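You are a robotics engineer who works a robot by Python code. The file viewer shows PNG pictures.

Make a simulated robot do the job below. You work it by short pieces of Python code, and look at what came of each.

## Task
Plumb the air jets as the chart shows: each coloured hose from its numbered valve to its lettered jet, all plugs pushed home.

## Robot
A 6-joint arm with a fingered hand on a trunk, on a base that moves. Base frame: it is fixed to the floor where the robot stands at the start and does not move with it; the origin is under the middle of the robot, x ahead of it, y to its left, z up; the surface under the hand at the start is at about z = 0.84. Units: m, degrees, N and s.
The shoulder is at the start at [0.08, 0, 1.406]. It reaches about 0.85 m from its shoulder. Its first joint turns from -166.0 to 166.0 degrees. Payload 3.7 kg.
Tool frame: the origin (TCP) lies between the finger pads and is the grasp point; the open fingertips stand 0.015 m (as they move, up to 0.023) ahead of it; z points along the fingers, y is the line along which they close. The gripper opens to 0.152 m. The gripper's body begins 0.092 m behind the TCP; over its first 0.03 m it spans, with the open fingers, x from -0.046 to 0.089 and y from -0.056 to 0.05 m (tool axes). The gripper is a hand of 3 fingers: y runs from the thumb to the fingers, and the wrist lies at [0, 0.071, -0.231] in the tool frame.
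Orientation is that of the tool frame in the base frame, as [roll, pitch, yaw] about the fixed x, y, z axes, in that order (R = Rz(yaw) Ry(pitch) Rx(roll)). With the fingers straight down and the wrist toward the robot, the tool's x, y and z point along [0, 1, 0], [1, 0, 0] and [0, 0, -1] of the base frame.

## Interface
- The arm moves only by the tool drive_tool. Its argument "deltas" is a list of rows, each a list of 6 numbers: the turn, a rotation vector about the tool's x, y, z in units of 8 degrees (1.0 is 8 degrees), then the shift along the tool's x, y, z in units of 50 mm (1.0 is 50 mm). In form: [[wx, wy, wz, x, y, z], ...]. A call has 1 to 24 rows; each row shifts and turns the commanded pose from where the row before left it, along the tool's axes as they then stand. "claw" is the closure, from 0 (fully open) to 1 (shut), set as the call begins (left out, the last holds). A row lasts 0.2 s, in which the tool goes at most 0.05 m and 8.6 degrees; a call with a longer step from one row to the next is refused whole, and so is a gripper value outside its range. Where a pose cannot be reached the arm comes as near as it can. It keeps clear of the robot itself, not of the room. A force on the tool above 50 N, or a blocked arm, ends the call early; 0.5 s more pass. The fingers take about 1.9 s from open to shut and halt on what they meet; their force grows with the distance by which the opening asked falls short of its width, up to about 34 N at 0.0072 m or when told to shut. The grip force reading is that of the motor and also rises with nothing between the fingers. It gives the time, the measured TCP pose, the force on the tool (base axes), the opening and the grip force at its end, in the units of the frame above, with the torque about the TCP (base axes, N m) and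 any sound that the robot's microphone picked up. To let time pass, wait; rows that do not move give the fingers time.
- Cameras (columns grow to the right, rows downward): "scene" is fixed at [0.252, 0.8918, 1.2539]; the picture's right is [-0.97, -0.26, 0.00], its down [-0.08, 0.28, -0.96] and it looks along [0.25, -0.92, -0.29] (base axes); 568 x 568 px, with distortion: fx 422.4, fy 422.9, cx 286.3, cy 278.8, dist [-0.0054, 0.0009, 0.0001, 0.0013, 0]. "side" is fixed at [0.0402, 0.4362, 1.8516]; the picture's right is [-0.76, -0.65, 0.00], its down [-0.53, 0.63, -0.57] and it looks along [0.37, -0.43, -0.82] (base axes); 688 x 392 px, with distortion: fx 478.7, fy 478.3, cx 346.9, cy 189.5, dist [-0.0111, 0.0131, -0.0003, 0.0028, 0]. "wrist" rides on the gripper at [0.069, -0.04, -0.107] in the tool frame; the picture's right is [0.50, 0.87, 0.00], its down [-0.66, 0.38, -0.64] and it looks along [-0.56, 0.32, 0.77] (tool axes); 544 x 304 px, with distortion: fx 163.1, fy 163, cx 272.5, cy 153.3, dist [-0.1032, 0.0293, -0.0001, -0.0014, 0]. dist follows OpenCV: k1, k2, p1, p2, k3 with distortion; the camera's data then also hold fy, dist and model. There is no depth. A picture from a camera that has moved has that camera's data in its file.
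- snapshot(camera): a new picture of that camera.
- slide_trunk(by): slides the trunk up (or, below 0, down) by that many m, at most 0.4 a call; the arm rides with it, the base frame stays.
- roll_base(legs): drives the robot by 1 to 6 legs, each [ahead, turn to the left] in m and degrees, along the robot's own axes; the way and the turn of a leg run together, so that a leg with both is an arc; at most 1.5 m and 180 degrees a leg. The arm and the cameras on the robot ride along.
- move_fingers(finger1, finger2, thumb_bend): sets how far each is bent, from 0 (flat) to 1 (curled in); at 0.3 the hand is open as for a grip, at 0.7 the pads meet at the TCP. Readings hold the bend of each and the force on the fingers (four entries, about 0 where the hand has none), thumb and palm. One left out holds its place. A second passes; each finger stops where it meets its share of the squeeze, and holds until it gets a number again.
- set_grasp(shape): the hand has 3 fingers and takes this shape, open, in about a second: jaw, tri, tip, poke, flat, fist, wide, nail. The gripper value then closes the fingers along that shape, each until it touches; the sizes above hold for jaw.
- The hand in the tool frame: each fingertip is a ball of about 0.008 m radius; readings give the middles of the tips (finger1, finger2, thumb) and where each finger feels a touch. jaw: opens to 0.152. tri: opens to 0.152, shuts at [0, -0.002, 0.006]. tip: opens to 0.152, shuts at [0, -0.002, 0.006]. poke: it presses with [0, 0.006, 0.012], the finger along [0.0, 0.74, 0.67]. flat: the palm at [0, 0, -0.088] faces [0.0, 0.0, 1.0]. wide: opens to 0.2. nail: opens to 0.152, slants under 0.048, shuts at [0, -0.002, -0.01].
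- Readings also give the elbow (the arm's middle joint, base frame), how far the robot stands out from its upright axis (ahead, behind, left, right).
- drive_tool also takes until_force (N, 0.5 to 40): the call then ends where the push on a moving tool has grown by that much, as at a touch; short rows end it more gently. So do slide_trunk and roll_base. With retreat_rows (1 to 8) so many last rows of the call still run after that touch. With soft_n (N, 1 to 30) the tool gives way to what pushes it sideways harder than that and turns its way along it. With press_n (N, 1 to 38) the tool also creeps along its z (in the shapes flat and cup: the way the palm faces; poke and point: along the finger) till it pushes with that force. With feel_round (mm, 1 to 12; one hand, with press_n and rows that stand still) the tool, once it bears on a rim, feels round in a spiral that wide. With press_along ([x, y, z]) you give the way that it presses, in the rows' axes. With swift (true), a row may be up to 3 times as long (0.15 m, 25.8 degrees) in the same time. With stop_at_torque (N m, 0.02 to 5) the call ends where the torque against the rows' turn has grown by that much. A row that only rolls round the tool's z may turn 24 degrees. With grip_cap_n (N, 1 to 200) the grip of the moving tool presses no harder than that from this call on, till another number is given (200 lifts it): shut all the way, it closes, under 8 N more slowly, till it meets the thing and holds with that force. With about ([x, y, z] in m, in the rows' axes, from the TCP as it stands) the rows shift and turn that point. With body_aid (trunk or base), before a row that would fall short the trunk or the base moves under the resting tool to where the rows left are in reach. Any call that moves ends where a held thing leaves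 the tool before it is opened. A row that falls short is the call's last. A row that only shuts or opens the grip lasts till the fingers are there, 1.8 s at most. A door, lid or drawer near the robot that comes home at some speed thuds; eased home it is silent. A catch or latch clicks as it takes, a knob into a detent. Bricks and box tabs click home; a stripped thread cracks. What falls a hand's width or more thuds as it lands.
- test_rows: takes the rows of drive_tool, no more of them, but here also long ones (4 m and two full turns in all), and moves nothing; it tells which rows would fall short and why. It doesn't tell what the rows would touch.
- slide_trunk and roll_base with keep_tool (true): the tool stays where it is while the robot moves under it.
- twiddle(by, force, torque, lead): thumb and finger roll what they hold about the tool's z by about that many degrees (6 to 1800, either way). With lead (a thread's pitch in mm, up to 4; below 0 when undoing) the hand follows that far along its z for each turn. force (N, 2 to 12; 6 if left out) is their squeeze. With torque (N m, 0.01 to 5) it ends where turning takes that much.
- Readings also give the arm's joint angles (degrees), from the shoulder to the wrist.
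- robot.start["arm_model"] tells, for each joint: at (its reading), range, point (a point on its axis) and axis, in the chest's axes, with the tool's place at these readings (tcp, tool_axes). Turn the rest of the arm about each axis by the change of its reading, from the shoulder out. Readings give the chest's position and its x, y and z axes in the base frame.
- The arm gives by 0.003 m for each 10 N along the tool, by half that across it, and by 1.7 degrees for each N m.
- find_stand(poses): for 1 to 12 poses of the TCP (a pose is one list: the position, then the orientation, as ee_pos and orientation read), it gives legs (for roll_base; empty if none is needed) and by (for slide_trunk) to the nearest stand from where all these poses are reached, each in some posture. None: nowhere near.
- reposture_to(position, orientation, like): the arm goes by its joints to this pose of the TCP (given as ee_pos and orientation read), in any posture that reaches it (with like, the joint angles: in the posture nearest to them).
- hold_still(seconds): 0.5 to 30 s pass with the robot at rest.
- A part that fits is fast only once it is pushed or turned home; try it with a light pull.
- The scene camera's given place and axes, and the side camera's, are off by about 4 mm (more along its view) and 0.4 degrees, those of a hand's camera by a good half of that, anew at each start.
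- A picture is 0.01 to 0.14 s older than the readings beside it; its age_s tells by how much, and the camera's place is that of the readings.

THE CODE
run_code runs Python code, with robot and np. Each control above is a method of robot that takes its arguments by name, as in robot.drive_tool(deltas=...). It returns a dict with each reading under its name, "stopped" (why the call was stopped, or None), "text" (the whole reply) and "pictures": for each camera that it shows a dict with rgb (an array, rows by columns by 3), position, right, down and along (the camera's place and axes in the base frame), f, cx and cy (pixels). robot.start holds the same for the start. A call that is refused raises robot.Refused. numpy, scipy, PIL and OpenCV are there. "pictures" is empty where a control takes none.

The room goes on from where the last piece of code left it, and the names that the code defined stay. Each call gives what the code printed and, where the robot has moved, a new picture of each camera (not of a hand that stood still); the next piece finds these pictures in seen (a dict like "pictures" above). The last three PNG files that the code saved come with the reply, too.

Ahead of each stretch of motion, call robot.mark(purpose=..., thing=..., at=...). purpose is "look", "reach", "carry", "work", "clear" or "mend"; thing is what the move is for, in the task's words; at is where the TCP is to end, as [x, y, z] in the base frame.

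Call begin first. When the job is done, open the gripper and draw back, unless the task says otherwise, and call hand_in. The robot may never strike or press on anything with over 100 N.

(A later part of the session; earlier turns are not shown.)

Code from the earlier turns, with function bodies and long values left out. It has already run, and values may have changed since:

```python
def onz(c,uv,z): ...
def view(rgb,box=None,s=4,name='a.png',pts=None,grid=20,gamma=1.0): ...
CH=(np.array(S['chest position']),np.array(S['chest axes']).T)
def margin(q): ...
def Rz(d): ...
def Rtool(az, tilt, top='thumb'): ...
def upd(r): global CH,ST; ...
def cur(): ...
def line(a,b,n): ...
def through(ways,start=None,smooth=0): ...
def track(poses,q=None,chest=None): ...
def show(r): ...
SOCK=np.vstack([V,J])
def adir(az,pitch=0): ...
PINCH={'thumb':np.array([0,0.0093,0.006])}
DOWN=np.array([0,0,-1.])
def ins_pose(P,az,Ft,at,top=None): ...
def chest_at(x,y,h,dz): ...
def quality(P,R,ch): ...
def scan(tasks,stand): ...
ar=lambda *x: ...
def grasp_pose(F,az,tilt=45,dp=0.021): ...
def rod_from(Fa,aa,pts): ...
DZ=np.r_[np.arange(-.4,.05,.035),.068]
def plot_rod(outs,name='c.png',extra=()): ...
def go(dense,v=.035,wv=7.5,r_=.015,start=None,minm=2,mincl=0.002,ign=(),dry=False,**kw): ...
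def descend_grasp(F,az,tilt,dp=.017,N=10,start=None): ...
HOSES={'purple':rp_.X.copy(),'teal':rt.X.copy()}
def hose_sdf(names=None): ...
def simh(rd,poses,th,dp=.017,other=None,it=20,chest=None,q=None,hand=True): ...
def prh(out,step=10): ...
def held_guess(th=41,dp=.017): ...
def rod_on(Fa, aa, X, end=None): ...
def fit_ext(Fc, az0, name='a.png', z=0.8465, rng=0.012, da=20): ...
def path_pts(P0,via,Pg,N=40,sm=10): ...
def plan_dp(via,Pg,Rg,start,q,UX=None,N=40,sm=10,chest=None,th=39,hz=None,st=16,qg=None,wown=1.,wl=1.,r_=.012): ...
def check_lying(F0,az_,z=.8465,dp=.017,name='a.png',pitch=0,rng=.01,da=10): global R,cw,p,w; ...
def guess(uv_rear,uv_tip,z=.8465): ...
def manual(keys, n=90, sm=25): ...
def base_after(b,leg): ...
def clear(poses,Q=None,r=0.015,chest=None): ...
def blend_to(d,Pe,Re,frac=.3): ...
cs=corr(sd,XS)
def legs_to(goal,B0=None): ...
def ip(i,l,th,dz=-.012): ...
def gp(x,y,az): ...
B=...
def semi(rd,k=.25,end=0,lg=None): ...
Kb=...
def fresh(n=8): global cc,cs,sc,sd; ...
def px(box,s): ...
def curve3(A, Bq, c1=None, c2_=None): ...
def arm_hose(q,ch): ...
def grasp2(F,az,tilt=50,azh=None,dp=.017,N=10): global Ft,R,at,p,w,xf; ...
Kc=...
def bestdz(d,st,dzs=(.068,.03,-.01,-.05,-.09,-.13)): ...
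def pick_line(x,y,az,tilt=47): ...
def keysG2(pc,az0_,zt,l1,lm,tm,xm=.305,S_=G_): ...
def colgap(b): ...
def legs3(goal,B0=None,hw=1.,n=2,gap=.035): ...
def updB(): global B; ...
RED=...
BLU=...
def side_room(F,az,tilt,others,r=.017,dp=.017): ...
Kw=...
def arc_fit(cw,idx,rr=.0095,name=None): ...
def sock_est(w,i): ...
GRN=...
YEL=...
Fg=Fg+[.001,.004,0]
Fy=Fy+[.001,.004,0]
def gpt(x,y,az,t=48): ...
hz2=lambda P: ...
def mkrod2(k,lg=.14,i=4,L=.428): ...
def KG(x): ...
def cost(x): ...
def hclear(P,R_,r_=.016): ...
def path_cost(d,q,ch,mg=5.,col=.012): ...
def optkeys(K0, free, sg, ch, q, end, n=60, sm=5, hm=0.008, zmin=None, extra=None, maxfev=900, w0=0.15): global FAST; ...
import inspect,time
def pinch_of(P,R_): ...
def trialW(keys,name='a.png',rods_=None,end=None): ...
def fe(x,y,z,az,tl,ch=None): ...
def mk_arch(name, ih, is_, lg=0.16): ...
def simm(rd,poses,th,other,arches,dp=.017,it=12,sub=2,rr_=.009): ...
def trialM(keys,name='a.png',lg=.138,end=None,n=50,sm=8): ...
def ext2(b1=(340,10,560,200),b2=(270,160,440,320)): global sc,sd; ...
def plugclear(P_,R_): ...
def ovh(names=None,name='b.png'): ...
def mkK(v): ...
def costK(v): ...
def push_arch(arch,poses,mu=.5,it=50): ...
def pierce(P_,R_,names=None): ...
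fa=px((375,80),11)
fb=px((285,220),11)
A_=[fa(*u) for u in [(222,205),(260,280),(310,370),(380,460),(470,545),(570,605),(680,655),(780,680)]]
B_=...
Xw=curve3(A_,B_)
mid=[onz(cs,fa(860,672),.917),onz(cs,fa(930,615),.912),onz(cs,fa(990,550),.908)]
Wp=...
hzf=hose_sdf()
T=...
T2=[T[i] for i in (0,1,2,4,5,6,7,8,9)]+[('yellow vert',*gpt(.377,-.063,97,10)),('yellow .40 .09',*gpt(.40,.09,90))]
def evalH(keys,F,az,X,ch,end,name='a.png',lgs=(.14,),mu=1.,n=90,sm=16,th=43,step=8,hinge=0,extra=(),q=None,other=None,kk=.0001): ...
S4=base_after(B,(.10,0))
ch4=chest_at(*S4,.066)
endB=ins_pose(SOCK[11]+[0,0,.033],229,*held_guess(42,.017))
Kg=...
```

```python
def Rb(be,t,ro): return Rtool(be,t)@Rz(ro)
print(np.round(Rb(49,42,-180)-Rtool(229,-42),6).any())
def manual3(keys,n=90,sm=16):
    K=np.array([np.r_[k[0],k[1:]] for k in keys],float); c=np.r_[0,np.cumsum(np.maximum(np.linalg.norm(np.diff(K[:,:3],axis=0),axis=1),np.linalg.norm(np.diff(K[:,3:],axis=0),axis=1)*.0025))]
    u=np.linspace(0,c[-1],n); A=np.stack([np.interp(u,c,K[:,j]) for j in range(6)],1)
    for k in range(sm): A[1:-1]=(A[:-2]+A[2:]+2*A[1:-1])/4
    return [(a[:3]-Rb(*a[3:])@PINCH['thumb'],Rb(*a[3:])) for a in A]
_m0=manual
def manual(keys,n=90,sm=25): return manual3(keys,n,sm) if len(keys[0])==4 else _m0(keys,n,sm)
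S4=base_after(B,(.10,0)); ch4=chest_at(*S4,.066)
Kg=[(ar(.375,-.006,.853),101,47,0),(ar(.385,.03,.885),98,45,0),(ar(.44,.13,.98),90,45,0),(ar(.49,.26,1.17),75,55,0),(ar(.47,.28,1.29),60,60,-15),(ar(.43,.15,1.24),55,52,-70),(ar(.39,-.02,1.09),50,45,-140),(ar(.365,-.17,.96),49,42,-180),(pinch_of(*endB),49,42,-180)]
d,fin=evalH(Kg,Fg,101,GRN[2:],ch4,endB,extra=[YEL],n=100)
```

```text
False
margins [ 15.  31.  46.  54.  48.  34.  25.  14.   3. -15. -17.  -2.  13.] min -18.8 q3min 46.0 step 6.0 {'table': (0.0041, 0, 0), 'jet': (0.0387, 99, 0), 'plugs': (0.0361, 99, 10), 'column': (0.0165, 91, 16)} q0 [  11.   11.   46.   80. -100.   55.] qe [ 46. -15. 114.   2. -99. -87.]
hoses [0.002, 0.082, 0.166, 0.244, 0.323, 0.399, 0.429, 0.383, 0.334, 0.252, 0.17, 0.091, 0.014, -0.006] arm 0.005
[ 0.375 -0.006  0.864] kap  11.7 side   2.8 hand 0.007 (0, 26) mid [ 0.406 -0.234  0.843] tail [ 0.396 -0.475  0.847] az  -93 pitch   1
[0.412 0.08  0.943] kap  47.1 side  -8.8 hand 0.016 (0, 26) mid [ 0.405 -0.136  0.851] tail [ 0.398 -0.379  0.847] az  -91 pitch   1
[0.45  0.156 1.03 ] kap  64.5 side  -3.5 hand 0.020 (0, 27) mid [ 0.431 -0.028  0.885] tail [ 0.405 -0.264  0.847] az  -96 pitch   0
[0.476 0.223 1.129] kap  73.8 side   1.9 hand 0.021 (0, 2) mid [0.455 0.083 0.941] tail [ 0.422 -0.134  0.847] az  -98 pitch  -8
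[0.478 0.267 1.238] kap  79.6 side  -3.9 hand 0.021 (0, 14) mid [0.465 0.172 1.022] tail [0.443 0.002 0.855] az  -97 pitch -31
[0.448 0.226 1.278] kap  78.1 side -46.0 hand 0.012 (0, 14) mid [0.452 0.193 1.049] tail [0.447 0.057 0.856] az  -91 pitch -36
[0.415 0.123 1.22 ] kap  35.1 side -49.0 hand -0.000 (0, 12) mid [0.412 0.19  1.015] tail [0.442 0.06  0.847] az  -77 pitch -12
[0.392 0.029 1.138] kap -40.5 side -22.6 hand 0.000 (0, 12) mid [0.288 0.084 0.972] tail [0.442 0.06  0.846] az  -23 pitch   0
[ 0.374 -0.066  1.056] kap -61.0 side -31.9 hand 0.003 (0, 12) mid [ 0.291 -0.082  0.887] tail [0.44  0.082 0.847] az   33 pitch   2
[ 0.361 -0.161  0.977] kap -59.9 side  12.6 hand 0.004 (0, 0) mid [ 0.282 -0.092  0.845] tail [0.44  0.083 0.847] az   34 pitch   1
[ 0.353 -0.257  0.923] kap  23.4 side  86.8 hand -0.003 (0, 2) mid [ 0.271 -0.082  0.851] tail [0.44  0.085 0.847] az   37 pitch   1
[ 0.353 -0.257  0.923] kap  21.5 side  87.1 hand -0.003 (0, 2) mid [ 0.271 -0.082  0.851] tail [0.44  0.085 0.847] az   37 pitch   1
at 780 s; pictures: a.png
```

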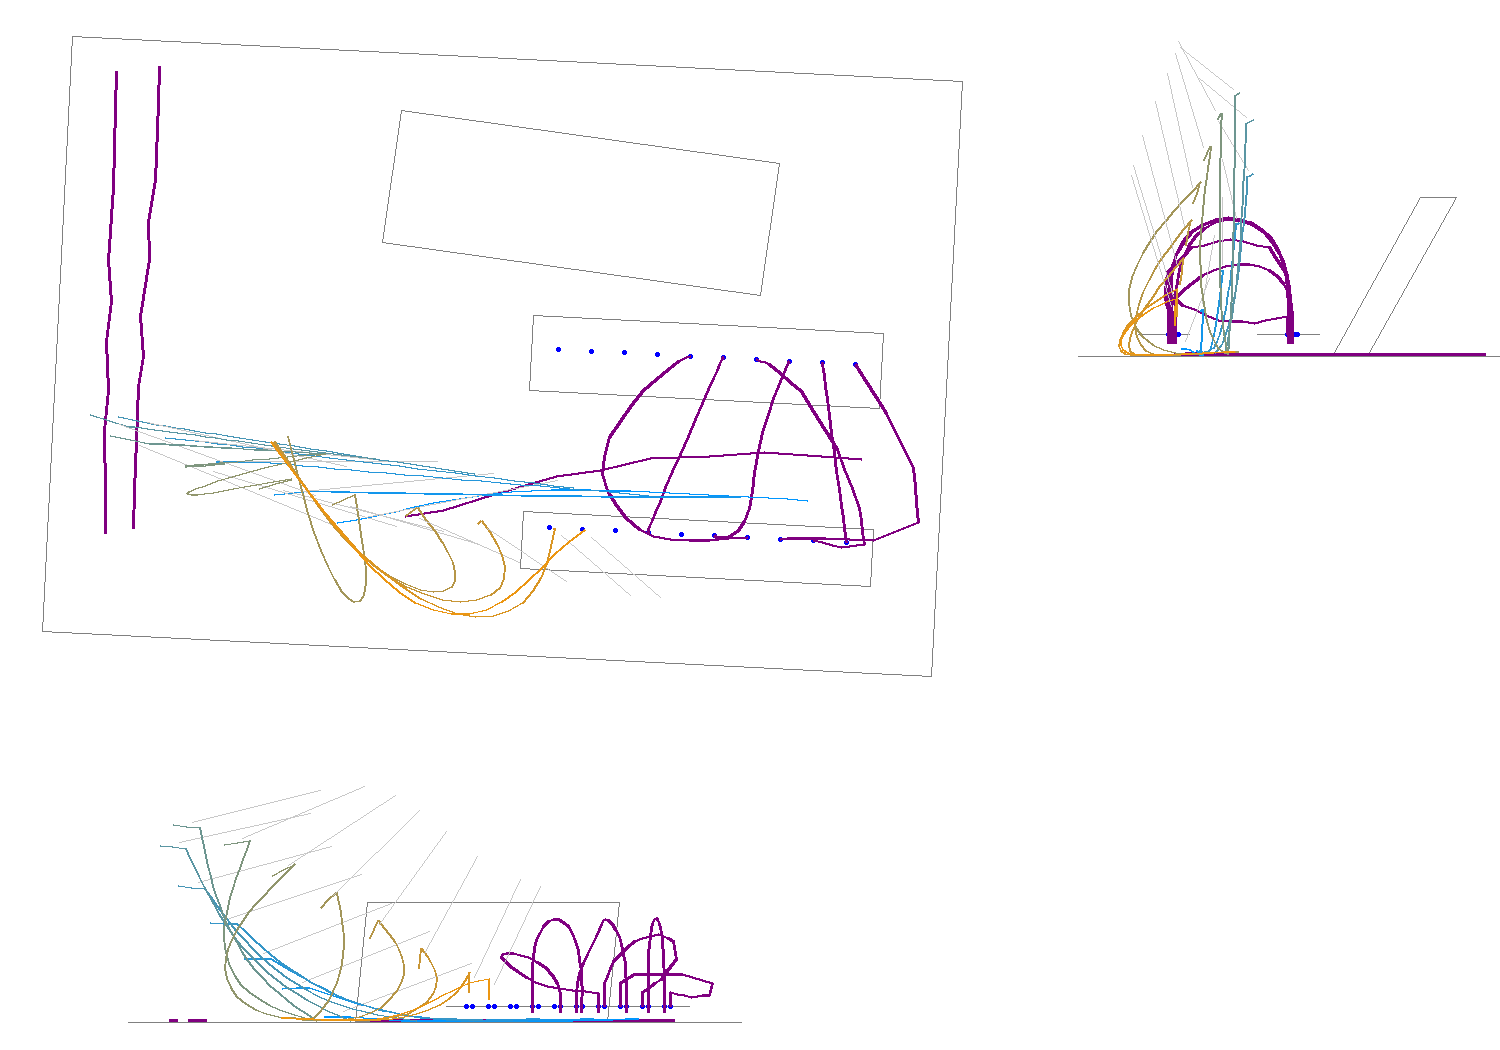

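```python
T=[('green left',*gpt(.372,.008,101)),('green laid',*gpt(.50,.325,85)),('green stiff',*gpt(.455,-.165,-95)),('B 235',*ip(11,235,46,.015)),('tail .55 .13 65',*gpt(.55,.13,65)),('tail .45 .16 80',*gpt(.45,.16,80)),('V4 95',*ip(3,95,42,.015)),
('yellow vert',*gpt(.377,-.063,97,10)),('yellow laid',*gpt(.46,.315,88,10)),('yellow stiff',*gpt(.445,-.18,-92)),('V3 303',*ip(2,303,46,.015)),('tail .52 .11 95',*gpt(.52,.11,95)),('E 229',*ip(14,229,40,.015)),('E 229 hi',*ip(14,229,40,.06))]
for st_ in (B,S4,(0.07,-.15,15),(0.10,-.09,20)):
    print(np.round(st_,3),'colgap',round(colgap(np.array(st_)),3)); scan(T,st_)
print(Kb); print(Kw); print(Kc)
```

```text
[-0.058 -0.23   7.938] colgap 0.18
  green left             dz -0.19..-0.01 best 14 at -0.01 [   9.   23.   44.   84. -100.   67.]
  green laid             dz -0.29..-0.22 best 22 at -0.26 [-26.  51.  46.  82. -52. 101.]
  green stiff            -- -99 
  B 235                  dz -0.01..+0.07 best 22 at +0.07 [ 35.  -0.  94.   6. -93. -82.]
  tail .55 .13 65        dz -0.19..-0.05 best 29 at -0.08 [ -9.  30.  50.  97. -48.  78.]
  tail .45 .16 80        dz -0.19..-0.01 best 35 at -0.08 [-13.  21.  64.  90. -59.  86.]
  V4 95                  dz -0.12..-0.01 best 21 at -0.01 [  8.  45.  41.  -2. -86.  85.]
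  yellow vert            dz -0.12..+0.07 best 30 at +0.07 [  2.  15.  64.  50. -84.  81.]
  yellow laid            dz -0.40..-0.26 best 11 at -0.33 [-36.  76.  31.  35. -71. 135.]
  yellow stiff           -- -99 
  V3 303                 -- -99 
  tail .52 .11 95        dz -0.22..-0.15 best 20 at -0.19 [ -2.  45.  43.  88. -85.  89.]
  E 229                  dz +0.02..+0.07 best 20 at +0.07 [ 48.   8.  87.   0. -95. -89.]
  E 229 hi               dz +0.07..+0.07 best 10 at +0.07 [  48.    8.   96.    0. -104.  -89.]
[ 0.041 -0.216  7.938] colgap 0.138
  green left             dz -0.15..+0.07 best 14 at +0.07 [  12.   14.   37.   79. -100.   50.]
  green laid             dz -0.22..-0.08 best 35 at -0.12 [-31.  31.  55.  91. -46.  87.]
  green stiff            -- -99 
  B 235                  dz +0.02..+0.07 best 20 at +0.07 [ 50. -13. 106.   6. -94. -96.]
  tail .55 .13 65        dz -0.15..+0.02 best 35 at -0.01 [-12.  13.  61. 103. -46.  69.]
  tail .45 .16 80        dz -0.15..+0.07 best 35 at -0.01 [-17.   6.  70.  97. -56.  75.]
  V4 95                  dz -0.05..+0.07 best 28 at +0.07 [  9.  23.  63.  -2. -86.  84.]
  yellow vert            dz -0.08..+0.07 best 26 at +0.07 [  3.  -3.  88.  50. -88.  84.]
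  yellow laid            dz -0.33..-0.05 best 35 at -0.12 [-42.  43.  57.  33. -61. 136.]
  yellow stiff           -- -31 [ -30.   39.  106. -124. -113. -151.]
  V3 303                 dz -0.12..-0.05 best 14 at -0.08 [  29.   49.   46.    4. -100. -144.]
  tail .52 .11 95        dz -0.15..-0.05 best 28 at -0.08 [ -3.  24.  59.  89. -84.  84.]
  E 229                  dz +0.02..+0.07 best 18 at +0.07 [  63.   -2.   99.    0.  -97. -104.]
  E 229 hi               dz +0.07..+0.07 best 8 at +0.07 [  63.   -2.  108.    0. -106. -104.]
[ 0.07 -0.15 15.  ] colgap 0.177
  green left             -- 2 [  34.   11.   42.   69. -112.   48.]
  green laid             dz -0.15..-0.01 best 35 at -0.05 [-18.  20.  58.  97. -52.  77.]
  green stiff            -- -26 [ -16.   35.  116. -122. -109. -156.]
  B 235                  dz +0.02..+0.07 best 18 at +0.07 [  73.   -6.  100.    6.  -96. -113.]
  tail .55 .13 65        dz -0.15..+0.07 best 35 at -0.01 [  7.   4.  73.  96. -57.  76.]
  tail .45 .16 80        dz -0.15..+0.07 best 35 at -0.05 [  3.  -4.  90.  90. -68.  86.]
  V4 95                  dz -0.01..+0.07 best 27 at +0.07 [ 27.  20.  69.  -2. -88.  73.]
  yellow vert            dz +0.02..+0.07 best 14 at +0.07 [  27.   -7.   91.   47. -101.   73.]
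  yellow laid            dz -0.22..+0.07 best 43 at -0.01 [-31.  27.  64.  38. -56. 126.]
  yellow stiff           -- -24 [ -16.   33.  122. -120. -105. -158.]
  V3 303                 dz -0.15..-0.05 best 17 at -0.08 [  45.   52.   40.    3.  -97. -152.]
  tail .52 .11 95        dz -0.15..-0.01 best 21 at -0.01 [ 14.  23.  45.  86. -93.  68.]
  E 229                  dz +0.02..+0.07 best 20 at +0.07 [  81.    7.   88.   -0.  -95. -115.]
  E 229 hi               dz +0.07..+0.07 best 10 at +0.07 [  81.    7.   98.   -0. -105. -115.]
[ 0.1  -0.09 20.  ] colgap 0.131
  green left             -- -18 [  54.   27.  137.  133. -103.  168.]
  green laid             dz -0.15..+0.02 best 35 at -0.05 [ -7.   8.  75.  92. -58.  84.]
  green stiff            -- -21 [  -4.   30.  129. -116. -102. -161.]
  B 235                  dz +0.02..+0.07 best 18 at +0.07 [  89.    2.   91.    5.  -97. -124.]
  tail .55 .13 65        dz -0.15..+0.07 best 35 at -0.05 [ 24.  -3.  89.  89. -69.  86.]
  tail .45 .16 80        dz -0.15..+0.07 best 32 at -0.01 [ 22.  -8.  86.  90. -82.  78.]
  V4 95                  dz -0.01..+0.07 best 26 at +0.07 [ 42.  18.  71.  -2. -88.  63.]
  yellow vert            -- 2 [  49.   -7.   92.   42. -113.   61.]
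  yellow laid            dz -0.19..+0.07 best 49 at +0.02 [-22.  14.  76.  40. -58. 122.]
  yellow stiff           dz +0.07..+0.07 best 7 at +0.07 [  -3.   15.   35.  -72. -108.  -47.]
  V3 303                 dz -0.15..-0.08 best 12 at -0.12 [  57.   56.   39.    2. -101. -160.]
  tail .52 .11 95        dz -0.15..+0.02 best 13 at +0.02 [  30.   23.   35.   80. -101.   57.]
  E 229                  dz -0.01..+0.07 best 23 at +0.07 [  94.   16.   75.   -0.  -91. -123.]
  E 229 hi               dz +0.02..+0.07 best 13 at +0.07 [  94.   16.   85.   -0. -101. -123.]
[(array([0.8481, 0.1018, 1.0029]), -3.2, 49.7), (array([0.835, 0.08 , 1.14 ]), -8, 64), (array([0.795, 0.01 , 1.235]), -24, 72), (array([ 0.715, -0.11 ,  1.25 ]), -52, 70), (array([ 0.615, -0.235,  1.215]), -81, 56), (array([ 0.505, -0.305,  1.15 ]), -101, 30), (array([ 0.425, -0.32 ,  1.06 ]), -115, -6), (array([ 0.375, -0.32 ,  0.98 ]), -123, -31), (array([ 0.3584, -0.3204,  0.9503]), -126, -39), (array([ 0.3584, -0.3204,  0.9253]), -126, -39)]
[(array([0.7548, 0.1769, 1.0314]), -9, 49.8), (array([0.705, 0.125, 1.095]), -16, 54), (array([ 0.63 , -0.02 ,  1.145]), -40, 56), (array([ 0.582, -0.18 ,  1.172]), -60, 56), (array([ 0.568, -0.315,  1.178]), -70, 48), (array([ 0.566, -0.352,  1.13 ]), -70, 30), (array([ 0.558, -0.342,  1.04 ]), -67, 3), (array([ 0.546, -0.338,  0.968]), -61, -23), (array([ 0.541, -0.348,  0.934]), -57, -39), (array([ 0.5543, -0.3671,  0.9253]), -54, -44)]
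[(array([0.5687, 0.0205, 0.9344]), 80, 49.5), (array([ 0.575, -0.02 ,  0.975]), 70, 32), (array([ 0.585, -0.11 ,  0.995]), 60, 3), (array([ 0.59 , -0.22 ,  0.995]), 64, -24), (array([ 0.58, -0.33,  0.98]), 80, -38), (array([ 0.5565, -0.3988,  0.9503]), 92, -39), (array([ 0.5525, -0.4038,  0.9253]), 94, -39)]
at 780 s; pictures: none, as the robot has not moved
```

```python
T=[('green stiff',*gpt(.465,-.16,-95)),('B 235',*ip(11,235,46,.015)),('tail .55 .13 65',*gpt(.55,.13,65)),('tail .45 .16 80',*gpt(.45,.16,80)),('V4 95',*ip(3,95,42,.015)),
('yellow stiff',*gpt(.39,-.15,-78)),('V3 303',*ip(2,303,46,.015)),('V3 303 low',*ip(2,303,46,-.012)),('V3 250',*ip(2,250,46,.015)),('tail .55 .11 90',*gpt(.55,.11,90)),('tail .36 .03 90',*gpt(.36,.03,90)),('E 229',*ip(14,229,40,.015)),('E 229 hi',*ip(14,229,40,.06)),
('blue far',*gpt(.858,.268,0)),('red far',*gpt(.862,.223,-3)),('V1 306',*ip(0,306,46,.015)),('C 229',*ip(12,229,40,.015))]
for st_ in ((0.12,-.025,25),(0.14,-.06,25),(0.06,0.0,30)):
    print(np.round(st_,3),'colgap',round(colgap(np.array(st_)),3)); scan(T,st_)
```

```text
[ 0.12  -0.025 25.   ] colgap 0.064
  green stiff            dz -0.15..+0.07 best 12 at +0.07 [  12.   15.   36.  -77. -102.  -49.]
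  B 235                  dz -0.01..+0.07 best 21 at +0.07 [ 100.   13.   76.    5.  -94. -130.]
  tail .55 .13 65        dz -0.15..+0.07 best 30 at +0.02 [ 45.   1.  68.  90. -84.  69.]
  tail .45 .16 80        dz -0.15..+0.07 best 17 at +0.07 [ 46.  -0.  57.  82. -98.  56.]
  V4 95                  dz -0.05..+0.07 best 28 at +0.07 [ 57.  22.  65.  -2. -86.  53.]
  yellow stiff           dz -0.01..+0.07 best 14 at +0.07 [  -1.  -12.   68.  -81. -100.  -55.]
  V3 303                 dz -0.26..-0.22 best 5 at -0.26 [  68.   74.   30.    2. -110. -166.]
  V3 303 low             dz -0.29..-0.26 best 5 at -0.26 [  68.   73.   27.    1. -105. -166.]
  V3 250                 dz -0.12..-0.01 best 20 at -0.05 [  78.   46.   45.    5.  -94. -123.]
  tail .55 .11 90        dz -0.15..+0.02 best 6 at -0.01 [  46.   20.   50.   81. -109.   68.]
  tail .36 .03 90        -- -21 [  77.   19.  139.  139. -109.  166.]
  E 229                  dz -0.05..+0.07 best 31 at +0.07 [ 103.   30.   52.   -0.  -82. -127.]
  E 229 hi               dz -0.01..+0.07 best 21 at +0.07 [ 103.   28.   65.   -0.  -94. -127.]
  blue far               dz -0.22..-0.12 best 27 at -0.15 [ -6.  39.  48. -91. -31. -87.]
  red far                dz -0.22..-0.12 best 34 at -0.15 [ -3.  36.  54. -86. -31. -93.]
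  V1 306                 dz -0.15..-0.08 best 9 at -0.12 [  62.   53.   46.    2. -105. -163.]
  C 229                  dz -0.01..+0.07 best 23 at +0.07 [ 100.   15.   76.   -0.  -92. -124.]
[ 0.14 -0.06 25.  ] colgap 0.087
  green stiff            dz +0.07..+0.07 best 6 at +0.07 [   5.   12.   40.  -72. -108.  -49.]
  B 235                  dz +0.02..+0.07 best 18 at +0.07 [ 102.    6.   86.    4.  -96. -132.]
  tail .55 .13 65        dz -0.15..+0.07 best 35 at -0.05 [ 39.  -8.  94.  89. -79.  86.]
  tail .45 .16 80        dz -0.15..+0.07 best 23 at +0.07 [ 38.  -6.  63.  87. -92.  57.]
  V4 95                  dz -0.01..+0.07 best 25 at +0.07 [ 55.  15.  76.  -2. -90.  55.]
  yellow stiff           dz +0.07..+0.07 best 3 at +0.07 [ -15.  -11.   68.  -72. -112.  -53.]
  V3 303                 dz -0.15..-0.08 best 7 at -0.12 [  67.   54.   43.    2. -103. -165.]
  V3 303 low             dz -0.19..-0.12 best 7 at -0.15 [  67.   54.   45.    2. -105. -165.]
  V3 250                 dz -0.08..+0.02 best 26 at +0.02 [  77.   38.   46.    5.  -87. -123.]
  tail .55 .11 90        dz -0.15..+0.02 best 11 at +0.02 [  41.   18.   45.   80. -104.   61.]
  tail .36 .03 90        -- -25 [  76.    8.  145.  137. -113.  162.]
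  E 229                  dz -0.01..+0.07 best 26 at +0.07 [ 105.   22.   67.   -0.  -88. -129.]
  E 229 hi               dz +0.02..+0.07 best 16 at +0.07 [ 105.   21.   78.   -0.  -98. -129.]
  blue far               dz -0.26..-0.12 best 26 at -0.19 [ -11.   39.   56.  -80.  -36. -101.]
  red far                dz -0.22..-0.12 best 34 at -0.15 [ -7.  36.  54. -87. -35. -93.]
  V1 306                 dz -0.08..-0.01 best 11 at -0.05 [  60.   43.   52.    2. -100. -161.]
  C 229                  dz +0.02..+0.07 best 20 at +0.07 [ 102.    8.   86.   -0.  -94. -126.]
[ 0.06  0.   30.  ] colgap 0.075
  green stiff            dz -0.15..+0.02 best 16 at +0.02 [ 24.  19.  42. -83. -98. -61.]
  B 235                  dz -0.01..+0.07 best 27 at +0.07 [  98.   23.   61.    5.  -88. -123.]
  tail .55 .13 65        dz -0.15..+0.02 best 29 at -0.01 [ 51.  11.  63.  89. -86.  75.]
  tail .45 .16 80        dz -0.15..+0.07 best 14 at +0.07 [ 52.  15.  35.  81. -98.  49.]
  V4 95                  dz -0.08..+0.07 best 29 at +0.02 [ 61.  36.  51.  -2. -86.  54.]
  yellow stiff           dz -0.19..+0.07 best 27 at +0.07 [ 19.  -3.  60. -89. -88. -57.]
  V3 303                 -- -99 
  V3 303 low             -- -99 
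  V3 250                 dz -0.26..-0.19 best 10 at -0.22 [  80.   70.   31.    5. -104. -119.]
  tail .55 .11 90        dz -0.19..-0.05 best 6 at -0.05 [  52.   36.   29.   79. -109.   63.]
  tail .36 .03 90        -- -22 [  77.   31.  127.  134. -108.  164.]
  E 229                  dz -0.08..+0.02 best 24 at +0.02 [ 102.   40.   44.   -0.  -84. -121.]
  E 229 hi               dz -0.05..+0.07 best 23 at +0.07 [ 102.   40.   43.   -0.  -83. -121.]
  blue far               dz -0.29..-0.19 best 23 at -0.22 [  5.  49.  44. 100.  25.  80.]
  red far                dz -0.29..-0.19 best 26 at -0.22 [  9.  46.  49. 106.  25.  73.]
  V1 306                 -- -99 
  C 229                  dz -0.05..+0.07 best 29 at +0.07 [  98.   25.   61.   -0.  -86. -117.]
at 780 s; pictures: none, as the robot has not moved
```

```python
T=[('green stiff',*gpt(.465,-.16,-92)),('B',*ip(11,235,46,.03)),('tail g',*gpt(.50,.15,72)),('yellow stiff',*gpt(.40,-.15,-72)),('V3 300',*ip(2,300,46,.033)),('V3 low',*ip(2,300,46,0)),('tail y',*gpt(.56,.11,86)),('E',*ip(14,229,40,.06)),('blue far',*gpt(.858,.268,0)),('V1 302',*ip(0,302,46,.033)),('C',*ip(12,229,40,.06))]
DZ2=np.array([-.22,-.18,-.14,-.10,-.06,-.02,.02,.066]); res=[]; t0=time.time()
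for x in (.11,.135,.16):
    for y in (-.03,-.055,-.08,-.105):
        for h in (0,20,40):
            if colgap(np.array((x,y,h)))<.03: continue
            m=[max(quality(P,R_,chest_at(x,y,h,dz))[0] for dz in DZ2) for n,P,R_ in T]; res.append((min(m),(x,y,h),np.round(m)))
res.sort(key=lambda r:-r[0]); print([t[0] for t in T],time.time()-t0)
for r_ in res[:10]: print(r_[1],round(colgap(np.array(r_[1])),3),r_[2])
```

```text
['green stiff', 'B', 'tail g', 'yellow stiff', 'V3 300', 'V3 low', 'tail y', 'E', 'blue far', 'V1 302', 'C'] 1.319155216217041
(0.11, -0.055, 20) 0.095 [10. 16. 32. 11. 11. 10. 15. 17. 25. 16. 11.]
(0.11, -0.03, 0) 0.073 [ 9. 15. 33. 10. 11. 11. 16. 16. 24. 16. 11.]
(0.135, -0.08, 40) 0.059 [ 9. 15. 32.  9. 11. 11. 16. 10. 26. 15. 11.]
(0.135, -0.055, 40) 0.06 [12. 16. 27. 15.  8.  9. 13.  9. 31. 13. 12.]
(0.135, -0.03, 20) 0.062 [11. 16. 26. 13.  8.  8. 12. 19. 28. 12. 12.]
(0.135, -0.055, 20) 0.084 [ 7. 15. 31.  7. 10. 10. 15. 16. 31. 14. 10.]
(0.11, -0.08, 40) 0.084 [ 7. 16. 33. 13.  9.  7. 16. 15. 25. 17. 11.]
(0.11, -0.03, 20) 0.073 [13. 17. 27. 17.  6.  8. 11. 20. 29. 14. 12.]
(0.11, -0.08, 20) 0.117 [ 8. 15. 36.  6. 13. 12. 18. 14. 23. 18. 10.]
(0.16, -0.03, 20) 0.052 [ 9. 16. 24.  8.  6.  6. 10. 18. 35. 10. 12.]
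at 780 s; pictures: none, as the robot has not moved
```

```python
fresh()
Fg,azg=fit_ext(Fg,101,'a.png'); Fy,azy=fit_ext(Fy,97,'b.png')
view(cs['rgb'],(340,170,420,260),s=12,name='c.png',grid=10)
S4=base_after(B,(.10,0))
for dz in (-.05,-.08,-.1,-.12):
    ch=chest_at(*S4,dz); print(dz,[(n,round(quality(P,R_,ch)[0])) for n,P,R_ in [('g',*gpt(*Fg[:2],azg,47)),('g laid',*gpt(.50,.335,86,47)),('y',*gpt(*Fy[:2],azy,10)),('y20',*gpt(*Fy[:2],azy,20)),('y out',*gpt(.2,.28,115,20)),('y laid',*gpt(.29,.325,95,15))]])
```

```text
[0.3706 0.0044 0.8465] 101.2 0.8
[ 0.3746 -0.0678  0.8465] 100.5 0.89
-0.05 [('g', 10), ('g laid', -99), ('y', 7), ('y20', 5), ('y out', 48), ('y laid', 31)]
-0.08 [('g', 10), ('g laid', 13), ('y', 3), ('y20', 3), ('y out', 43), ('y laid', 27)]
-0.1 [('g', 10), ('g laid', 24), ('y', 1), ('y20', 1), ('y out', 39), ('y laid', 25)]
-0.12 [('g', 10), ('g laid', 31), ('y', -99), ('y20', -99), ('y out', 37), ('y laid', 23)]
at 780 s; pictures: a.png, b.png, c.png
```

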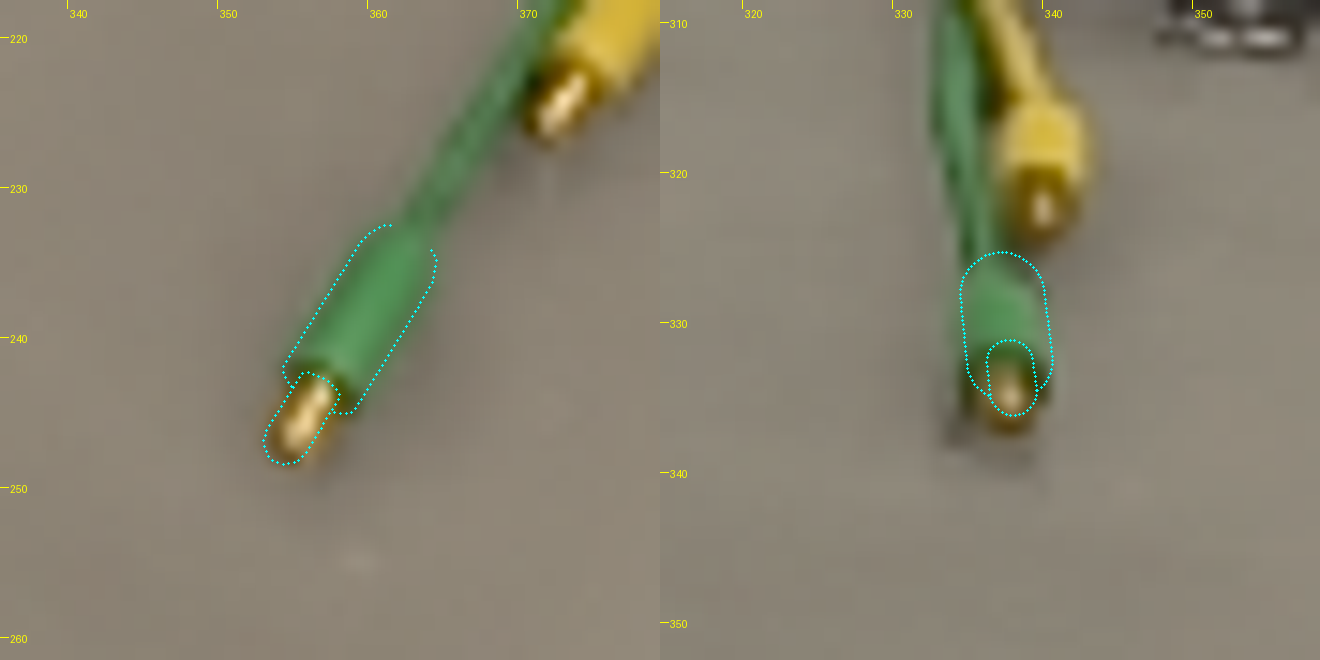

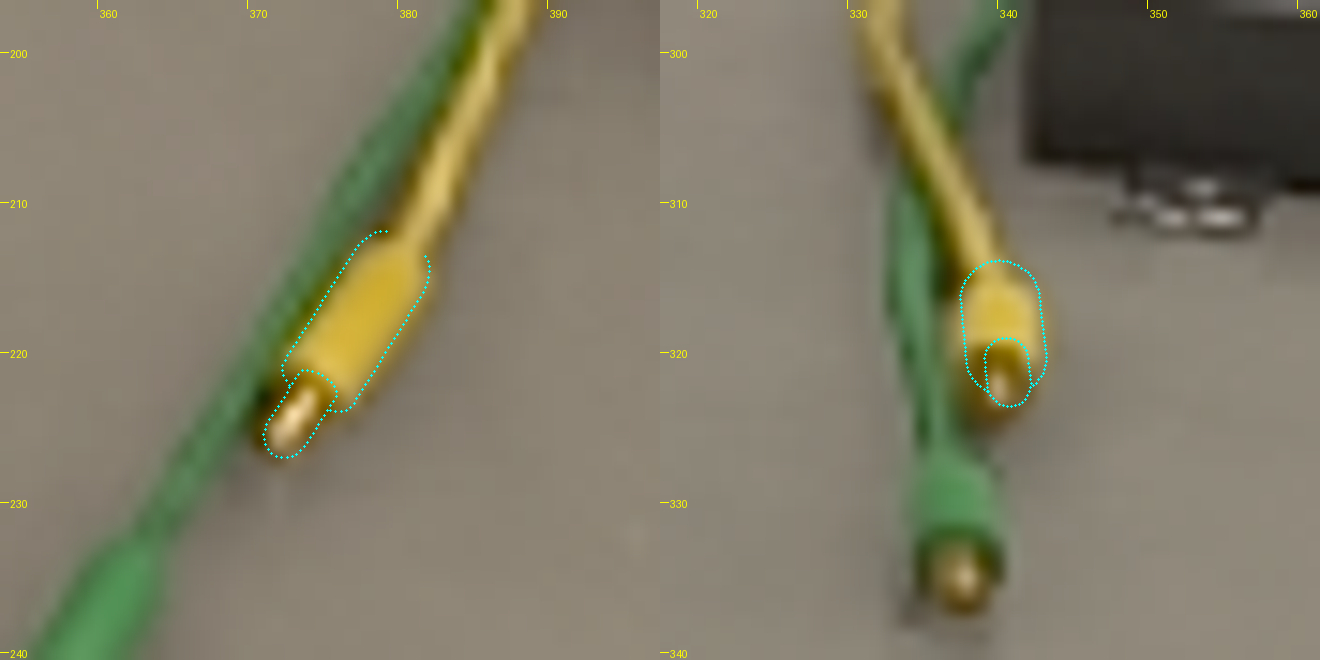

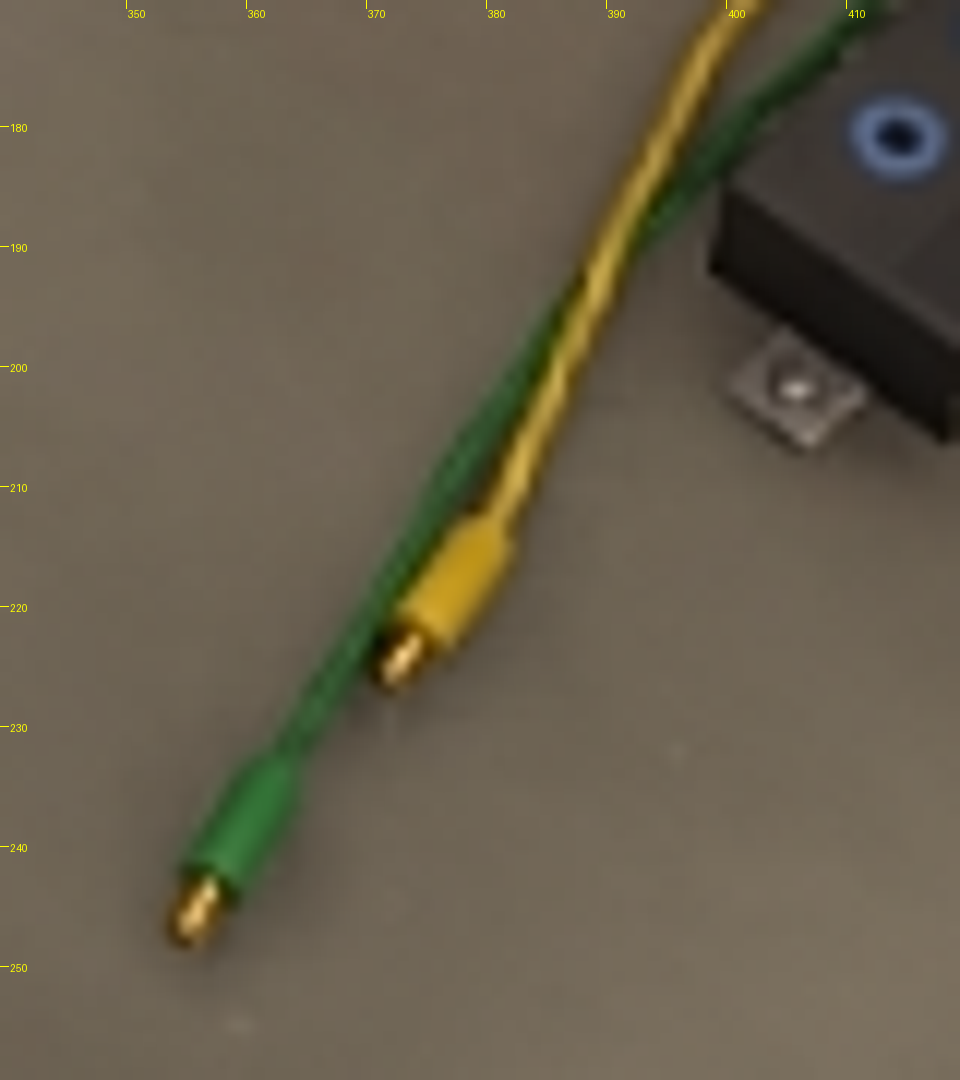

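```python
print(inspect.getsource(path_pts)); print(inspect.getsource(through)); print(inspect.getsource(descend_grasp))
p,R=cur(); dzn=CH[0][2]-1.4057; DZG=-.08
Ph,Rh=grasp_pose(Fg,azg,47,.016); Ph=Ph+[0,0,.03]
hd=np.radians(B[2]); shift=ar(.10*np.cos(hd),.10*np.sin(hd),DZG-dzn); Pt=Ph-shift; print(Pt,shift)
ch=chest_at(*S4,DZG); m,qg,_=quality(Ph,Rh,ch); print(m,np.round(qg),'arm',arm_hose(qg,ch),hclear(Ph,Rh))
p1=p+[0,0,.022]; p2=p+[-.022,-.003,.042]
print([hclear(x,R,.018) for x in (p,p1,p2)])
qs=track([(p1,R),(p2,R)])[-1]
out=plan_dp([ar(.29,-.41,.975),ar(.30,-.25,1.0),ar(.29,-.1,1.03)],Pt,Rh,(p2,R),qs,None,N=32,qg=qg,hz=hzf,r_=.018)
print(type(out),len(out))
```

```text
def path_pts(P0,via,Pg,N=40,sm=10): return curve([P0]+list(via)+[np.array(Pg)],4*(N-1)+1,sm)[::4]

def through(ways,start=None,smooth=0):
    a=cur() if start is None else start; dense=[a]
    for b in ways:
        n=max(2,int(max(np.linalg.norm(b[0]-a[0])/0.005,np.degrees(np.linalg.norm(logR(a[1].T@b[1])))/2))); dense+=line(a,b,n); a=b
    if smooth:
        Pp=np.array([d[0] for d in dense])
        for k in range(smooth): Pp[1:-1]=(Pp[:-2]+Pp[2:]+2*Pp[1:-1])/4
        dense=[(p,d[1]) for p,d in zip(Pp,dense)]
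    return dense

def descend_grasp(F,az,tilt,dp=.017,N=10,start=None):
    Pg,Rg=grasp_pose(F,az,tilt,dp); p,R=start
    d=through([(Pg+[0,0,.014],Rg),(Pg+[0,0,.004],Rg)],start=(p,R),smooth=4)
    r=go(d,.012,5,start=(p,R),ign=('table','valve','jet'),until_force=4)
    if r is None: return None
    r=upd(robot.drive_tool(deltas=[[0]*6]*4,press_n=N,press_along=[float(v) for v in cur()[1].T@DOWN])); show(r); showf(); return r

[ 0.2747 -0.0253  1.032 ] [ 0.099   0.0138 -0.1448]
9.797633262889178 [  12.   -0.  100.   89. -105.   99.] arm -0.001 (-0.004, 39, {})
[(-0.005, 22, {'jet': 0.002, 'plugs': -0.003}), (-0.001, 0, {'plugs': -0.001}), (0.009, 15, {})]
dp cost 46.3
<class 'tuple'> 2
at 780 s; pictures: none, as the robot has not moved
```

```python
for azh in (101,95):
  for tl in (47,38,30,22):
    o=[]
    for h in (0,.03):
        P_,R_=grasp_pose(Fg,azh,tl,.016); P_=P_+[0,0,h]; m,q,_=quality(P_,R_,ch); o+=[round(m),arm_hose(q,ch),hclear(P_,R_)[0]]
    print(azh,tl,o,side_room(Fg,azh,tl,[YEL]))
for azh in (100,90,80):
  for tl in (0,10,20):
    o=[]
    for h in (0,.03):
        P_,R_=grasp_pose(Fy,azh,tl,.016); P_=P_+[0,0,h]; m,q,_=quality(P_,R_,ch); o+=[round(m)]+([arm_hose(q,ch),hclear(P_,R_)[0]] if q is not None else [])
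    print('y',azh,tl,o)
```

```text
101 47 [10, 0.002, -0.001, 10, -0.001, -0.004] [0.016]
101 38 [12, 0.02, 0.017, 11, 0.031, 0.028] [0.0174]
101 30 [14, 0.049, 0.046, 12, 0.065, 0.061] [0.0186]
101 22 [14, 0.082, 0.079, 12, 0.096, 0.096] [0.0196]
95 47 [15, 0.002, -0.001, 15, 0.004, 0.001] [0.0192]
95 38 [18, 0.024, 0.021, 16, 0.035, 0.032] [0.0205]
95 30 [19, 0.052, 0.049, 17, 0.067, 0.064] [0.0212]
95 22 [19, 0.084, 0.081, 16, 0.1, 0.097] [0.022]
y 100 0 [4, 0.113, 0.113, -99]
y 100 10 [4, 0.076, 0.073, 0, 0.095, 0.096]
y 100 20 [3, 0.036, 0.033, 0, 0.061, 0.058]
y 90 0 [10, 0.117, 0.115, 5, 0.132, 0.135]
y 90 10 [11, 0.081, 0.078, 7, 0.103, 0.1]
y 90 20 [11, 0.045, 0.042, 8, 0.068, 0.065]
y 80 0 [16, 0.124, 0.121, 10, 0.139, 0.14]
y 80 10 [18, 0.091, 0.088, 14, 0.112, 0.109]
y 80 20 [19, 0.06, 0.057, 15, 0.077, 0.074]
at 780 s; pictures: none, as the robot has not moved
```

```python
Ph,Rh=grasp_pose(Fg,100,35,.016); Ph=Ph+[0,0,.028]; Pt=Ph-shift
m,qg,_=quality(Ph,Rh,ch); print(m,np.round(qg))
out=plan_dp([ar(.29,-.41,.975),ar(.30,-.25,.995),ar(.29,-.1,1.02)],Pt,Rh,(p2,R),qs,None,N=32,qg=qg,hz=hzf,r_=.018)
print(type(out[0]),len(out[0]),np.shape(out[1]))
dd=out[0]; d=through([(p1,R),(p2,R)],smooth=3)+list(dd[1:]); Qd=track(d)
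print([hclear(*x,.018)[0] for x in d[::4]],min(arm_hose(q,CH) for q in Qd[::3]),[pierce(*x) for x in d[:20:3]])
go(d,v=.04,wv=7.5,r_=.018,ign=('plugs','jet'),dry=True); print(np.round(Qd[::5]))
```

```text
12.584521155728197 [   6.   -1.  110.   78. -102.  106.]
dp cost 30.4
<class 'list'> 160 (32, 6)
[-0.005, 0.001, 0.008, 0.016, 0.026, 0.028, 0.029, 0.032, 0.034, 0.034, 0.035, 0.037, 0.041, 0.047, 0.048, 0.047, 0.048, 0.049, 0.05, 0.053, 0.058, 0.064, 0.071, 0.079, 0.087, 0.096, 0.104, 0.113, 0.123, 0.131, 0.139, 0.146, 0.154, 0.163, 0.171, 0.178, 0.184, 0.19, 0.186, 0.178, 0.169, 0.161, 0.153] 0.071 [[], [], [], [], [], [], []]
rows 25 margin 7.0 step 13.4 q3min 75 {'table': (0.0569, 0, 4), 'jet': (0.0216, 0, 4), 'plugs': (-0.0025, 0, 4), 'column': (0.0119, 13, 16)} qend [   6.   -1.  110.   78. -102.  106.]
[[  55.   17.   70.   -0.  -88.  -97.]
 [  56.   16.   78.   -0.  -94.  -98.]
 [  58.   13.   85.    0.  -99.  -99.]
 [  60.   10.   92.    2. -102.  -94.]
 [  61.    6.   98.    3. -104.  -89.]
 [  62.    3.  104.    4. -106.  -84.]
 [  63.   -0.  110.    6. -107.  -79.]
 [  62.   -4.  114.    7. -108.  -73.]
 [  61.   -7.  117.    8. -108.  -65.]
 [  59.   -9.  120.    9. -108.  -58.]
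 [  56.  -12.  122.   10. -108.  -50.]
 [  53.  -14.  124.   11. -108.  -41.]
 [  50.  -16.  126.   13. -108.  -32.]
 [  46.  -18.  128.   14. -108.  -23.]
 [  42.  -19.  129.   16. -108.  -14.]
 [  38.  -20.  130.   18. -108.   -5.]
 [  34.  -20.  131.   20. -108.    4.]
 [  30.  -20.  132.   22. -108.   13.]
 [  26.  -20.  132.   24. -108.   22.]
 [  23.  -20.  133.   27. -108.   31.]
 [  20.  -19.  134.   30. -108.   39.]
 [  18.  -19.  134.   32. -108.   46.]
 [  16.  -18.  134.   35. -108.   53.]
 [  14.  -17.  134.   38. -108.   60.]
 [  12.  -15.  133.   41. -108.   66.]
 [  11.  -14.  132.   45. -108.   72.]
 [  10.  -12.  131.   48. -108.   78.]
 [  10.  -11.  130.   52. -108.   83.]
 [   9.   -9.  128.   56. -108.   88.]
 [   9.   -7.  125.   60. -107.   92.]
 [   8.   -6.  122.   64. -107.   96.]
 [   8.   -5.  119.   68. -106.   99.]
 [   7.   -3.  116.   72. -105.  102.]
 [   7.   -2.  112.   76. -103.  105.]]
at 780 s; pictures: scene, wrist, side
```

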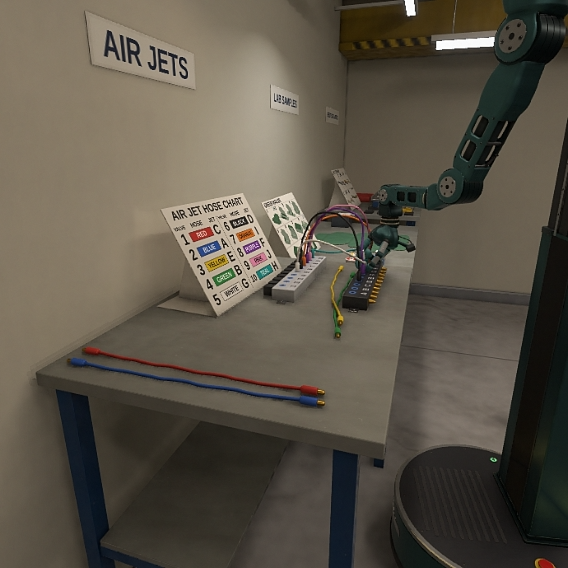

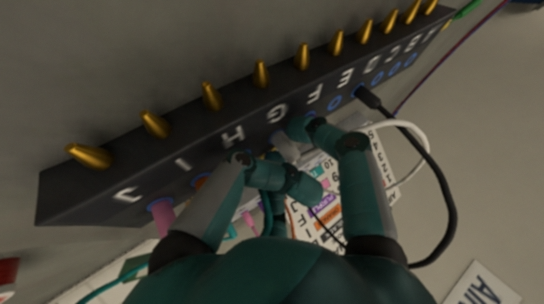

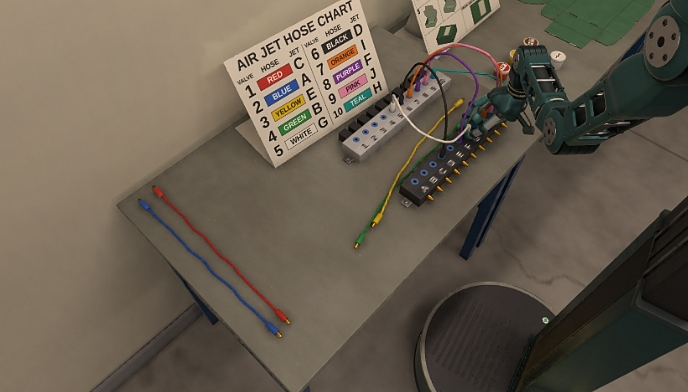

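```python
robot.mark(purpose='reach',thing='left plug of the green hose',at=[float(v) for v in Ph])
r=go(d,v=.04,wv=7.5,r_=.018,ign=('plugs','jet'))
if r is not None and not r['stopped']:
    r=upd(robot.roll_base(legs=[[.10,0]])); show(r); print(r['robot x, y, heading'])
    if not r['stopped']:
        by=float(Ph[2]+.004-cur()[0][2]); print(by); r=upd(robot.slide_trunk(by=by)); show(r)
        updB(); print(B); Fg,azg=check_lying(Fg,azg,rng=.004,da=4)
```

```text
rows 25 margin 7.0 step 13.4 q3min 75 {'table': (0.0569, 0, 4), 'jet': (0.0216, 0, 4), 'plugs': (-0.0025, 0, 4), 'column': (0.0119, 13, 16)} qend [   6.   -1.  110.   78. -102.  106.]
t 785.6 stop None pos [0.2727, -0.0229, 1.0275] rpy [-145.3, -0.1, 10.0] F [0.0, -0.2, -0.6] w 0.0377 ff 0.0 q [6.0, -1.5, 0.0, 109.7, 77.8, -102.1, 105.6] chest [-0.0582, -0.2304, 1.4705]
t 787.4 stop None pos [0.3727, -0.0096, 1.0281] rpy [-145.2, -0.3, 10.1] F [-0.3, 0.4, -0.1] w 0.0376 ff 0.0 q [6.0, -1.5, 0.0, 109.7, 77.8, -102.1, 105.6] chest [0.0399, -0.2167, 1.47]
[0.0393, -0.2165, 8.1]
-0.13903982110792945
t 789.6 stop None pos [0.3719, -0.0082, 0.8904] rpy [-145.2, -0.3, 10.1] F [-0.1, -1.0, -1.0] w 0.0376 ff 0.1 q [6.0, -1.6, 0.0, 109.8, 77.8, -102.1, 105.7] chest [0.04, -0.2173, 1.3334]
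base [ 0.04  -0.217  7.955]
(0.04, -0.2173, 7.9550846784783396)
plug [0.3673 0.0101 0.8465] az 103.2 score 0.49 | hand az 100.2; tips behind front 24.5, side 0.3, above axis 33.6 mm
at 790 s; pictures: scene, wrist, side, a.png
```

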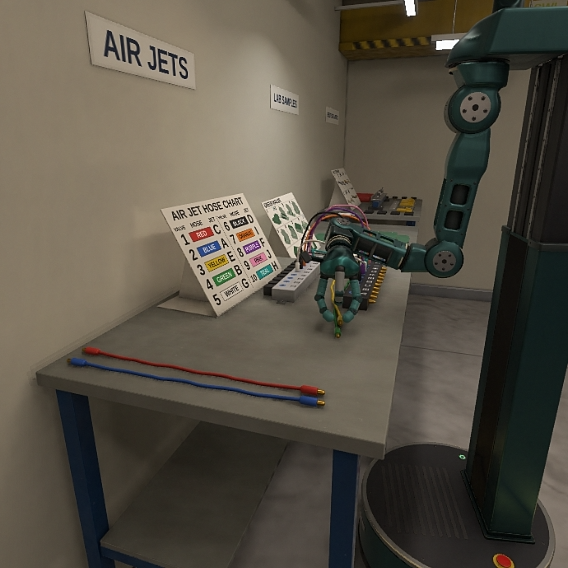

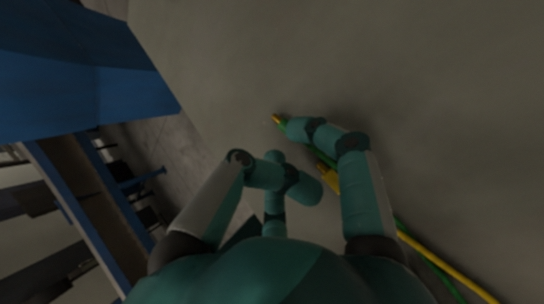

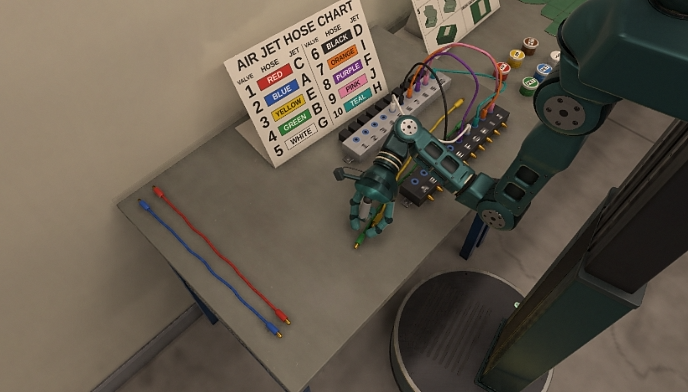

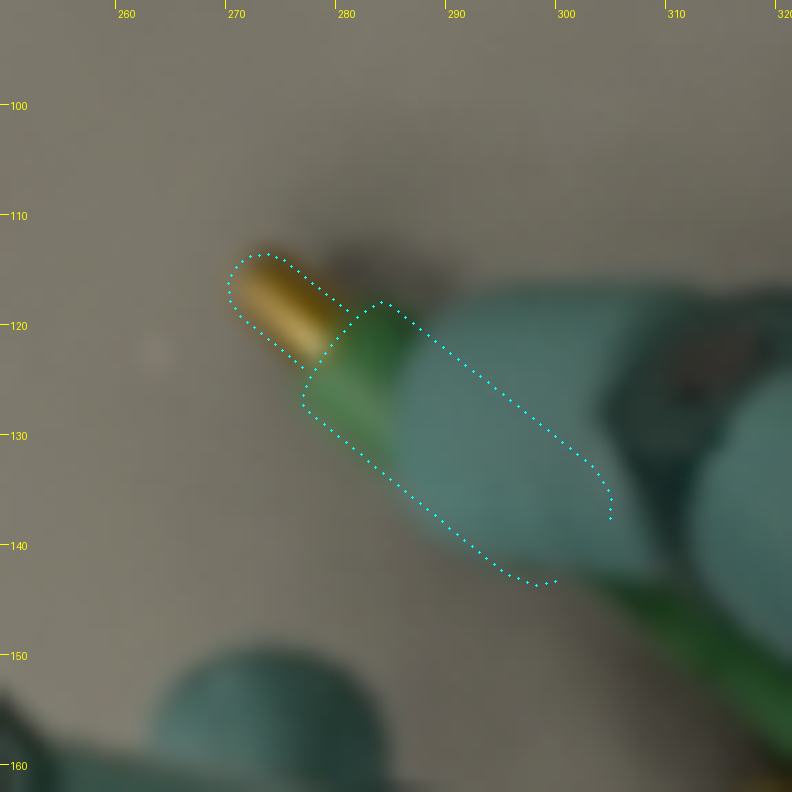

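```python
def drag_sim(keys,F,az,X,th=55,lgs=(.13,.16),name='a.png',extra=(),n=60,sm=10):
    d=manual(keys,n=n,sm=sm); Qd=track(d); print('margin',np.round([margin(x) for x in Qd[::6]]),'q3min',np.round(np.nanmin(Qd[:,2])),clear(d,Qd,.016),'arm',min(arm_hose(q,CH) for q in Qd[::4]))
    fin=[]
    for lg in lgs:
        rd=semi(rod_on(F,adir(az),X),.0001,0,lg); rd.mu=1.; o=simh(rd,d+[d[-1]]*2,th,hand=False,it=25); Xf=o[-1][2]; a=Xf[-1]-Xf[-3]
        print(lg,'far plug front',np.round(Xf[-1]-a/np.linalg.norm(a)*.015,3),'az %.0f'%np.degrees(np.arctan2(a[1],a[0])),'len',round(rd.l.sum(),3)); fin.append(o)
    plot_rod(fin[0][::6]+[fin[0][-1]],name,extra=[RED,BLU]+list(extra)); return d
print(np.linalg.norm(np.diff(GRN,axis=0),axis=1).sum())
pg=Fg-adir(azg)*.015+[0,0,.001]
Kd=[(pg,101,35),(pg+[.01,.008,.015],99,35),(ar(.47,.03,.875),80,37),(ar(.535,.11,.885),75,42),(ar(.53,.22,.885),84,47),(ar(.505,.315,.868),90,47)]
d=drag_sim(Kd,Fg,azg,GRN[2:],extra=[YEL])
```

```text
0.5103671453025559
margin [15. 22. 32. 41. 49. 55. 58. 59. 57. 44.] q3min 27.0 {'table': (-0.0013, 0, 0)} arm 0.037
0.13 far plug front [ 0.451 -0.163  0.847] az -99 len 0.528
0.16 far plug front [ 0.452 -0.163  0.847] az -98 len 0.528
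at 790 s; pictures: a.png
```

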